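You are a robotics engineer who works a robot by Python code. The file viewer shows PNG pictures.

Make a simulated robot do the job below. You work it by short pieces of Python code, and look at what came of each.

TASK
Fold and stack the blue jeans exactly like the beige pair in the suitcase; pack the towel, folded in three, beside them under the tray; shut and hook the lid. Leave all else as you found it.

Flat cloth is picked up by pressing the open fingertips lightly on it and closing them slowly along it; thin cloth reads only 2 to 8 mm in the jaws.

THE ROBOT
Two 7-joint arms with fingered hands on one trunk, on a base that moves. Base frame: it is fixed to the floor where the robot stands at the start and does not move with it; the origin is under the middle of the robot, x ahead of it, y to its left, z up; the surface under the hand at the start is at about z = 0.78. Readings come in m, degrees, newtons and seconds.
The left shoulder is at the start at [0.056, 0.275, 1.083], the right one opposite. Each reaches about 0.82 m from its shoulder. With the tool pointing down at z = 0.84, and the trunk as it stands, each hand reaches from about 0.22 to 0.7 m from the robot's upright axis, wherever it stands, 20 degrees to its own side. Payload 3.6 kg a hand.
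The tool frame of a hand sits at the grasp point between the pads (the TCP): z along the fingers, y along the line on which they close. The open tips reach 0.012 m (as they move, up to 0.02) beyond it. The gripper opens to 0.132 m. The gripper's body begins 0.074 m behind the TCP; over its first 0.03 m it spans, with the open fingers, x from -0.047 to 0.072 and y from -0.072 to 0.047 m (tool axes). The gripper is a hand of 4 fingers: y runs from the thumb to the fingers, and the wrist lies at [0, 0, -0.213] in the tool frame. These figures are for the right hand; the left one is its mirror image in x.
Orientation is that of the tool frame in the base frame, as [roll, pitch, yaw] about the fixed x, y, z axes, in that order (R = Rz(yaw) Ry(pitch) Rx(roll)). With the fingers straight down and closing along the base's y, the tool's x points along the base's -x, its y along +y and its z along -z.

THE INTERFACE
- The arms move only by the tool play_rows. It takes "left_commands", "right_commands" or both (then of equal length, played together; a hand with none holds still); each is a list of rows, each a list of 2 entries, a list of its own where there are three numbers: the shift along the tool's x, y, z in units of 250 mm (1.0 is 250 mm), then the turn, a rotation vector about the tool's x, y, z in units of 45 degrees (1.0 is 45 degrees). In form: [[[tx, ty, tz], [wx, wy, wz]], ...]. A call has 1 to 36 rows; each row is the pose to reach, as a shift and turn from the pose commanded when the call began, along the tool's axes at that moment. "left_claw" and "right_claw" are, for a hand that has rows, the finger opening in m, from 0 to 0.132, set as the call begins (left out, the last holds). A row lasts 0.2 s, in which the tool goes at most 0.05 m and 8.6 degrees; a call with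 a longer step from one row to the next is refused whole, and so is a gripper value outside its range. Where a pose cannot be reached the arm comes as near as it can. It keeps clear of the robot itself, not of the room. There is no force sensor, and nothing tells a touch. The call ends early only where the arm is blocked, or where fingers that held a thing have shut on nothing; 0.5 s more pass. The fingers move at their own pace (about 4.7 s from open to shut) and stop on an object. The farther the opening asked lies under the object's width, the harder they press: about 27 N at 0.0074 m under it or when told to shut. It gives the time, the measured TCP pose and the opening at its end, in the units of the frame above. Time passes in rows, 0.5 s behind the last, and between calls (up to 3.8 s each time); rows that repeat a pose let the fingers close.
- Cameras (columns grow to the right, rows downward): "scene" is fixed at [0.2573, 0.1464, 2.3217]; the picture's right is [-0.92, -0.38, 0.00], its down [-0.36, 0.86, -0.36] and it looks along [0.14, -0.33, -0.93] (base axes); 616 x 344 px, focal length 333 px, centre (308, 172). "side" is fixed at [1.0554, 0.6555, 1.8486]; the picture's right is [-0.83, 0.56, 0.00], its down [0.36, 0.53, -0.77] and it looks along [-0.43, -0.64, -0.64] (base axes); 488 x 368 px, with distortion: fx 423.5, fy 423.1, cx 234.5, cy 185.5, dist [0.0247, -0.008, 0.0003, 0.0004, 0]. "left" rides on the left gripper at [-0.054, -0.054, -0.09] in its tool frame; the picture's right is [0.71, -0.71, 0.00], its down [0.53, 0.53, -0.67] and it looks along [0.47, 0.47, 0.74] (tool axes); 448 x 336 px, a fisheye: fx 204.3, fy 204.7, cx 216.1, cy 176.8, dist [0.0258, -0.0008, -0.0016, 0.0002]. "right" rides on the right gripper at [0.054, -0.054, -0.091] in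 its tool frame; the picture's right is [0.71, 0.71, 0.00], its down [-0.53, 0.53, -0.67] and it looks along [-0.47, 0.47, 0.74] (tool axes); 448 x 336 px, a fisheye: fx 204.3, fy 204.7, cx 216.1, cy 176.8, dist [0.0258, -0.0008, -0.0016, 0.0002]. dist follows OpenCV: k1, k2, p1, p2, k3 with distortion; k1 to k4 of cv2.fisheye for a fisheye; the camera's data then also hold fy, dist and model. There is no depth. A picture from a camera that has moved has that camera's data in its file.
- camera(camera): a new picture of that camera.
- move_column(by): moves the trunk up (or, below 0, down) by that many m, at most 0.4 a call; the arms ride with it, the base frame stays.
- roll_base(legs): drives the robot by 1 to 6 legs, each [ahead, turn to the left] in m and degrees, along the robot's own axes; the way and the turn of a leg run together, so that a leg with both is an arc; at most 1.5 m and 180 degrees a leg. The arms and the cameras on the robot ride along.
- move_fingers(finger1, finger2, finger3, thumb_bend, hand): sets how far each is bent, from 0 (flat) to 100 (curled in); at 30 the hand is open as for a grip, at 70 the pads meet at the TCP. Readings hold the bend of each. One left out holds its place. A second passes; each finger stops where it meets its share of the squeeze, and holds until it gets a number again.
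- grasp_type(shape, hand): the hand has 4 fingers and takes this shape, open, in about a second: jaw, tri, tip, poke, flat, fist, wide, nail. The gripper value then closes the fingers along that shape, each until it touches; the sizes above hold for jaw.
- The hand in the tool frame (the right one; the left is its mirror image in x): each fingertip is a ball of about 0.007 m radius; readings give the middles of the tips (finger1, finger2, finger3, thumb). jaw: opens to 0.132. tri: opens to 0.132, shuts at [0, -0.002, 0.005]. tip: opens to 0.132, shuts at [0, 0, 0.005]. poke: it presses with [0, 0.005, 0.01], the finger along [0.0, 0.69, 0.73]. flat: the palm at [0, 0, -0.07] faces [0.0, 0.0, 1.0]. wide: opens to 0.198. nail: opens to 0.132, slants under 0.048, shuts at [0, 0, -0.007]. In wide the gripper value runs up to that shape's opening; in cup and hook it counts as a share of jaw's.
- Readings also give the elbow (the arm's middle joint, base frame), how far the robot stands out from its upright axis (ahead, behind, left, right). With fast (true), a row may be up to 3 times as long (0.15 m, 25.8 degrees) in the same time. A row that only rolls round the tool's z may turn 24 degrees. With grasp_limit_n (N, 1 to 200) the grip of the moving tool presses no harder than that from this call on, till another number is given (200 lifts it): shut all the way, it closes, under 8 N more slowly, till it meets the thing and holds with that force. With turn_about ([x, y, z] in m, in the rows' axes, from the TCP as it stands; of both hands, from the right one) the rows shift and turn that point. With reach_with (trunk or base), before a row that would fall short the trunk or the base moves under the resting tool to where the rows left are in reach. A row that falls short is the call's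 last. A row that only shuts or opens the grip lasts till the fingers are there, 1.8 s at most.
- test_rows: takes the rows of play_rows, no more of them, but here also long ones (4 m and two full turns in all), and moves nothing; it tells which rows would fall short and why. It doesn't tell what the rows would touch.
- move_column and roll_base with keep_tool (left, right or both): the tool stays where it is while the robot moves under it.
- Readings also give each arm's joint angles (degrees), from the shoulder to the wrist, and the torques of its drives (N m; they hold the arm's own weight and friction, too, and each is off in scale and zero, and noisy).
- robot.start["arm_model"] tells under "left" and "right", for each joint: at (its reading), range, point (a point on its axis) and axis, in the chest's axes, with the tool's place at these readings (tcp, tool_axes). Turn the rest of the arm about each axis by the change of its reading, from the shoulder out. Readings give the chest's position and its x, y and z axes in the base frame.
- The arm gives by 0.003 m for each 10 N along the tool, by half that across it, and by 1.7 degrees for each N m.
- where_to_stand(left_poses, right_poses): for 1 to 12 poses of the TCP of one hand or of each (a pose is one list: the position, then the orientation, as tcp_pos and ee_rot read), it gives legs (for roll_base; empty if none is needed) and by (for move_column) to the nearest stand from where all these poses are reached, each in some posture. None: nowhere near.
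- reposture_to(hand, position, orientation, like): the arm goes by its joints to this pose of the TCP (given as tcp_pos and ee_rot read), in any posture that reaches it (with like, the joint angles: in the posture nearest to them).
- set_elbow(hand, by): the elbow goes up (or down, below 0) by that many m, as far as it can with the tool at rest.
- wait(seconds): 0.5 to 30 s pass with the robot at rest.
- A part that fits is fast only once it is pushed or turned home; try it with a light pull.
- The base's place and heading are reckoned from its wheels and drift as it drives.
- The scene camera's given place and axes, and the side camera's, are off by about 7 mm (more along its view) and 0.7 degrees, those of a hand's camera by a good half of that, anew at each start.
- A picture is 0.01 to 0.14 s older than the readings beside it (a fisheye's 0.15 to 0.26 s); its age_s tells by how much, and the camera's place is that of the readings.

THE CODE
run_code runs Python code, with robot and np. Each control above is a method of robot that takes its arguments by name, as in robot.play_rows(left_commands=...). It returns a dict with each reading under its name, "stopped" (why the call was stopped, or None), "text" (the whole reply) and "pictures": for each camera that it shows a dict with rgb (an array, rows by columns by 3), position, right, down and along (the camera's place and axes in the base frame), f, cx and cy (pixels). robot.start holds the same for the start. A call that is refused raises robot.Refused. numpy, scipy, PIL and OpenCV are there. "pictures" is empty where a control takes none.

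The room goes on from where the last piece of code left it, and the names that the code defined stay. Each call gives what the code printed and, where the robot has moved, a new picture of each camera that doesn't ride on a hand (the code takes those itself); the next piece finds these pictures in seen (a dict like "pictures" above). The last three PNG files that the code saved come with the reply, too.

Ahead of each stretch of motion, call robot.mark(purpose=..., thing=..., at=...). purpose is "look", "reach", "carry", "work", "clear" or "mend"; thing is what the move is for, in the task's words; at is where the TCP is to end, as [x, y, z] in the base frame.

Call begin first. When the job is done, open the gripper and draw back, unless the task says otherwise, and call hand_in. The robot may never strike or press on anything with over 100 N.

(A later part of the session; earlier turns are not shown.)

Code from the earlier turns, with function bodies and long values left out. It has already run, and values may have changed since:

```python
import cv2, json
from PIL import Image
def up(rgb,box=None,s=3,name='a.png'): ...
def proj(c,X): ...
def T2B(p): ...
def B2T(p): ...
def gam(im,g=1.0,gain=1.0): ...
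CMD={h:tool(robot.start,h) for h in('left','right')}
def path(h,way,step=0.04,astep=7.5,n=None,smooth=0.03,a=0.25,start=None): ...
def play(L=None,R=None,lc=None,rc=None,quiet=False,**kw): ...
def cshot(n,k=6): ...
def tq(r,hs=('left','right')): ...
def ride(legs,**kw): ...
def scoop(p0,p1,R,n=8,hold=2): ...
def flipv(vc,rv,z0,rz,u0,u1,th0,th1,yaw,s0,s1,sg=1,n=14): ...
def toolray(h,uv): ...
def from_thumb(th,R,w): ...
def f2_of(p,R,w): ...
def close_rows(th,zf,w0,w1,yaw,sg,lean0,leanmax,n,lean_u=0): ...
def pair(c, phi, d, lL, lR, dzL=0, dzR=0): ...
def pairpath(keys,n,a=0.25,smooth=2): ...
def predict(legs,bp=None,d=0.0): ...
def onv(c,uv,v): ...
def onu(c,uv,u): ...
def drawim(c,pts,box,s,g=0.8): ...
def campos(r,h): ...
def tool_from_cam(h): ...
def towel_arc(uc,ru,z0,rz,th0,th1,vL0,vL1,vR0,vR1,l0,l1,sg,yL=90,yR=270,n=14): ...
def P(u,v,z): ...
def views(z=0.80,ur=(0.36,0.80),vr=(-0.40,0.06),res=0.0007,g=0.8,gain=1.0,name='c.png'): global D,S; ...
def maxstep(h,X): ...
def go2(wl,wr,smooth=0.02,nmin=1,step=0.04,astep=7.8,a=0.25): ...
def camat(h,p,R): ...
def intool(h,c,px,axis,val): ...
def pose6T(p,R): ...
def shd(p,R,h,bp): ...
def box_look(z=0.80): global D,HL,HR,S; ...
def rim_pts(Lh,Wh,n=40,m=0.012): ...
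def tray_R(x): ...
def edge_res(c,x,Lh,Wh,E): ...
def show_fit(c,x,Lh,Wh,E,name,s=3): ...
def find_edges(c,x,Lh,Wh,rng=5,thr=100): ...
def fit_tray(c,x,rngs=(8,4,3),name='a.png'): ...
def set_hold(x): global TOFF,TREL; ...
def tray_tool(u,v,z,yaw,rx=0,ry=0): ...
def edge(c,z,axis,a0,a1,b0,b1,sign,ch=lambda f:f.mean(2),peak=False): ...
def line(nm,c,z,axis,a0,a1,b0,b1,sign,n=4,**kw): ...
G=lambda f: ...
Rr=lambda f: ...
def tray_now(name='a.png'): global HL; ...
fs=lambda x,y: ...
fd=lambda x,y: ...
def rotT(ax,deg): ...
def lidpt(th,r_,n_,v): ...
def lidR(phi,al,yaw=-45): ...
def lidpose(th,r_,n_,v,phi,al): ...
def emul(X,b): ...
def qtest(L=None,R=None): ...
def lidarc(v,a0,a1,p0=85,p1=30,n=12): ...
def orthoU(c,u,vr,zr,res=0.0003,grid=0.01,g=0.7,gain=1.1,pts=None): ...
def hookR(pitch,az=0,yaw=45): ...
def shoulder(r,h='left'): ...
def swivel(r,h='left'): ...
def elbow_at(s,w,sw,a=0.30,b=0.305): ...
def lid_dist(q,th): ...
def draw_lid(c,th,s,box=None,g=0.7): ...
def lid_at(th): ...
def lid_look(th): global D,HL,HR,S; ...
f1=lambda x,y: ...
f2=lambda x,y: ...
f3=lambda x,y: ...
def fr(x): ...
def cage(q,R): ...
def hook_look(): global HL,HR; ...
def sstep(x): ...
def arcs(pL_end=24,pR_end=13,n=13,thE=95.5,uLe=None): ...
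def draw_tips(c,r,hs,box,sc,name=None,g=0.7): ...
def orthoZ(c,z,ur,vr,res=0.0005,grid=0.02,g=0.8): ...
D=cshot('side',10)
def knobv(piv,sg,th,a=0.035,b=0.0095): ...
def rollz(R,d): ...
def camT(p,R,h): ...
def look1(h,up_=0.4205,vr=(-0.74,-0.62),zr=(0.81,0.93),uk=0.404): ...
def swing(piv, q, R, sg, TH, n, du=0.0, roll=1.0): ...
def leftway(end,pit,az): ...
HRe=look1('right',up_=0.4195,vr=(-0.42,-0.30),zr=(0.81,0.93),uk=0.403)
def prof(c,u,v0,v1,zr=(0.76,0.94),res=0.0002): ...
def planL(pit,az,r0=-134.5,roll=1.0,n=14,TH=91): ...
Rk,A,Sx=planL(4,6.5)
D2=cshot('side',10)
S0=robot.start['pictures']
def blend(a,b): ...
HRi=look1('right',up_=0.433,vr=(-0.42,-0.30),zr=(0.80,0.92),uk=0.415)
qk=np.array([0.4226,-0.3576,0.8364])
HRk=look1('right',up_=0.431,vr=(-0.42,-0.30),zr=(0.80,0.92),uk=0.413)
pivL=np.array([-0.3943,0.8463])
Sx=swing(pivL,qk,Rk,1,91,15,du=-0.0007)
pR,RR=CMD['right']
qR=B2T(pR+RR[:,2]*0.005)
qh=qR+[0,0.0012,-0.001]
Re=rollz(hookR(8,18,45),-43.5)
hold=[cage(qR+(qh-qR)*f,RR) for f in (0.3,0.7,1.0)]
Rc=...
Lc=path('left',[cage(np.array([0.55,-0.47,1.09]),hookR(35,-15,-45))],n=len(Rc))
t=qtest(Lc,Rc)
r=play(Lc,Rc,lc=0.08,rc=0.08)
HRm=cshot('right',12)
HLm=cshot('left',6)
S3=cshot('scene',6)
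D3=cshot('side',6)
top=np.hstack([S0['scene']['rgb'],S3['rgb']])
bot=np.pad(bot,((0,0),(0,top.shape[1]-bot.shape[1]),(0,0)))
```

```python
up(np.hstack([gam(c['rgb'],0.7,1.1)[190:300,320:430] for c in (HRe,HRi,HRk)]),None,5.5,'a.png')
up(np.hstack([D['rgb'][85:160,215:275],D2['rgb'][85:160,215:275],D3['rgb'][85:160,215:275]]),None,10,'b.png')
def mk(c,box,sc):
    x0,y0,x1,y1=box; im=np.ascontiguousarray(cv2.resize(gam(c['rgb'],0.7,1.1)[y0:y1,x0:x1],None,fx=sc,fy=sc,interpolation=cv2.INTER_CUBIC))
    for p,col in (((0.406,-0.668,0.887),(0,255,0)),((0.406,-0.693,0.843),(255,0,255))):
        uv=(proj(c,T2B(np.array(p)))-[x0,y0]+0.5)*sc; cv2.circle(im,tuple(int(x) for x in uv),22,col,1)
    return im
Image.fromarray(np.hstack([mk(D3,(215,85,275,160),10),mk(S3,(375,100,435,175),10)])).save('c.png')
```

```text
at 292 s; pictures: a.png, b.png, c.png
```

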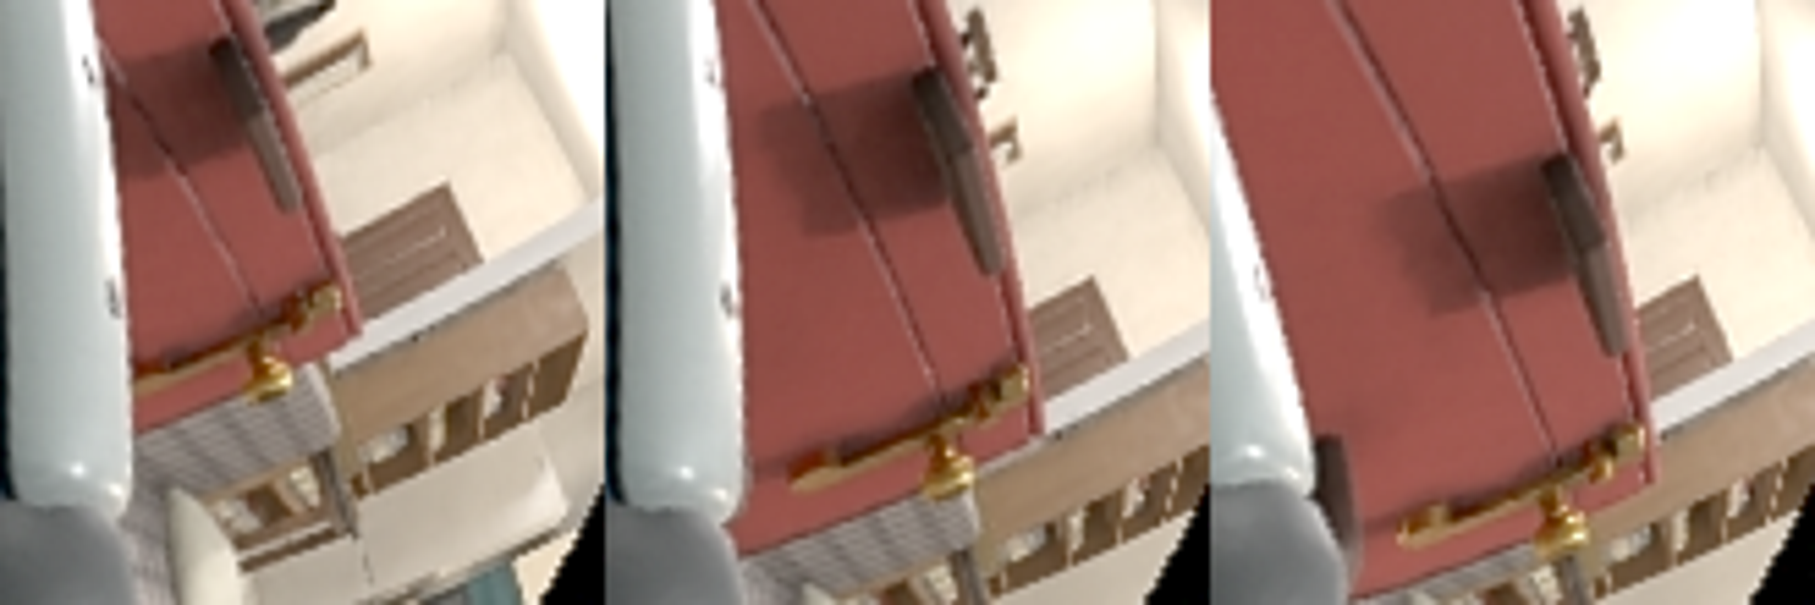

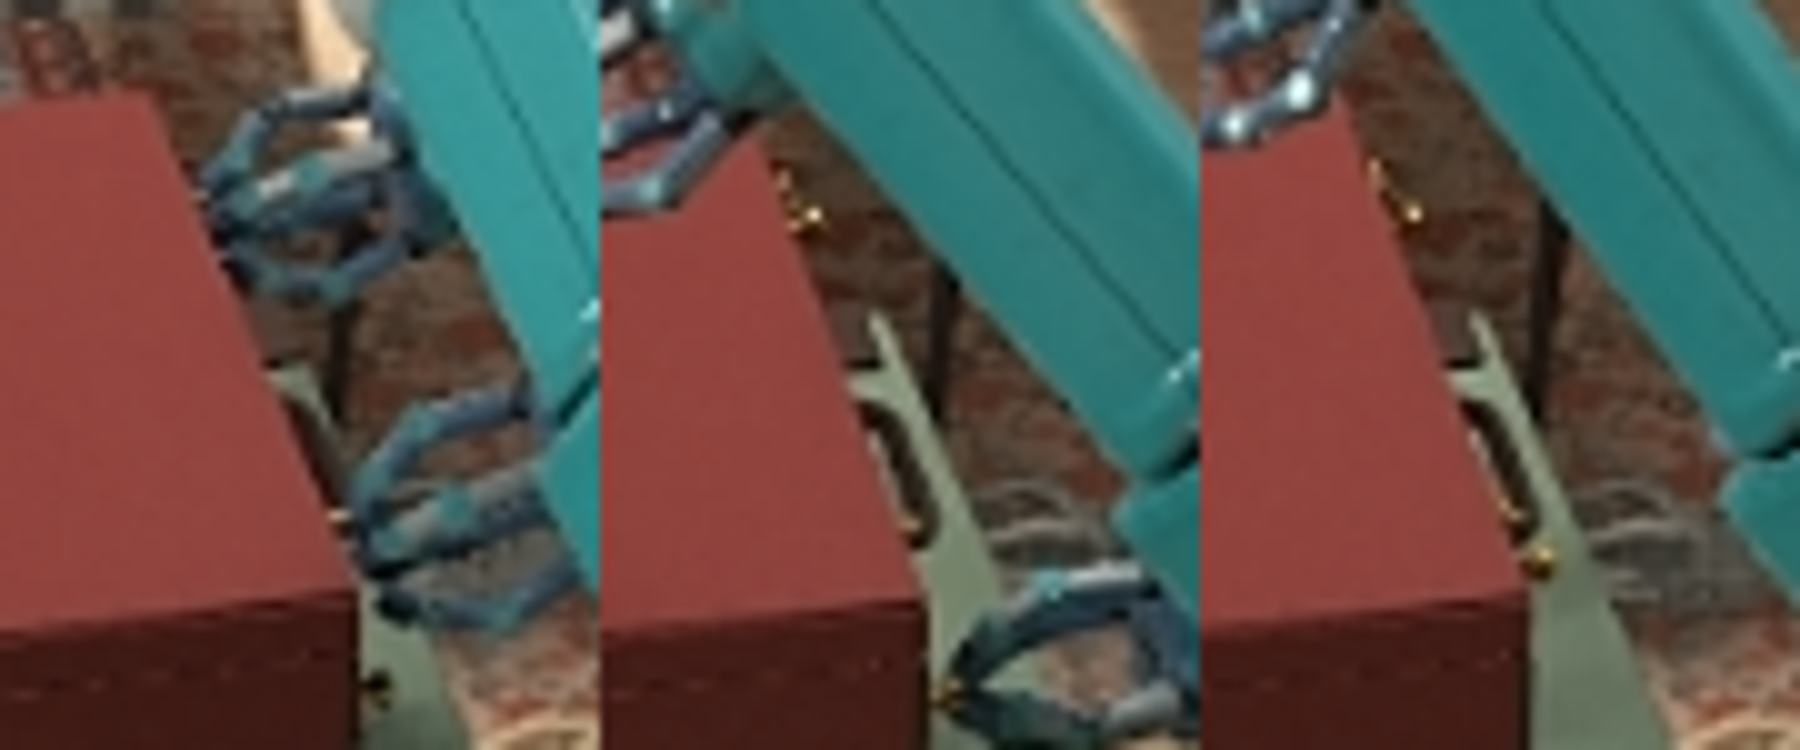

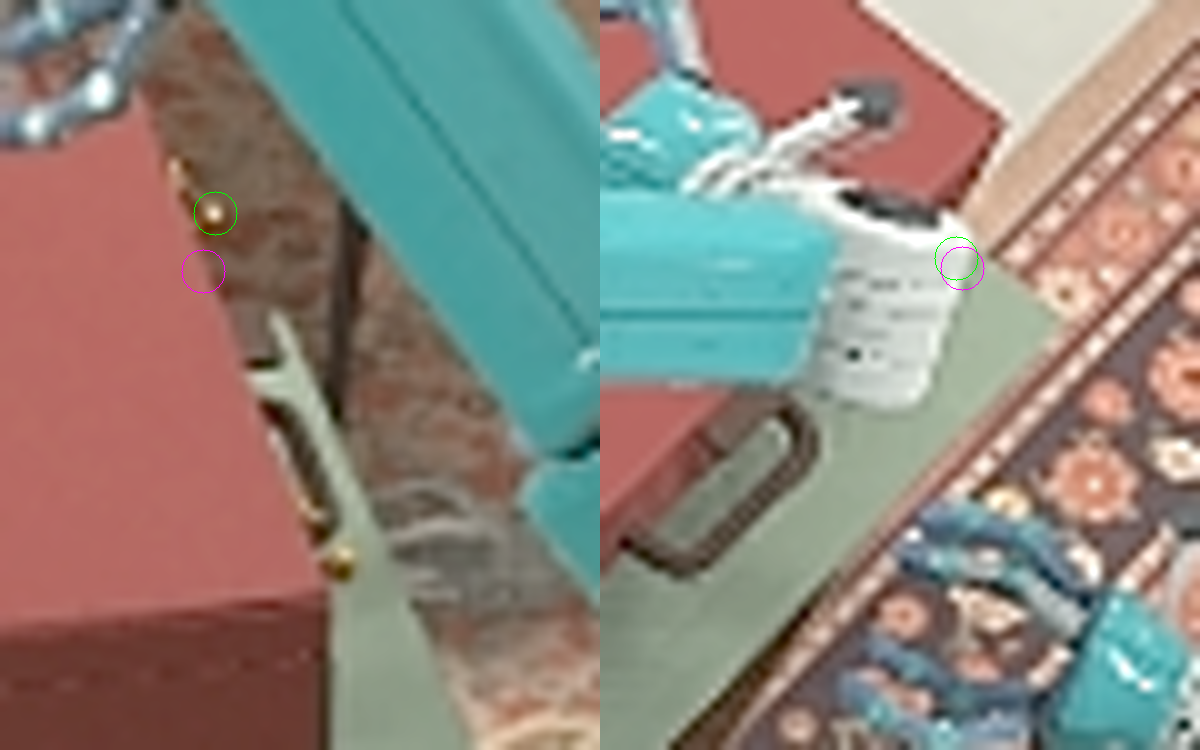

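Request:
hand_in()

```text
Handed in.
```

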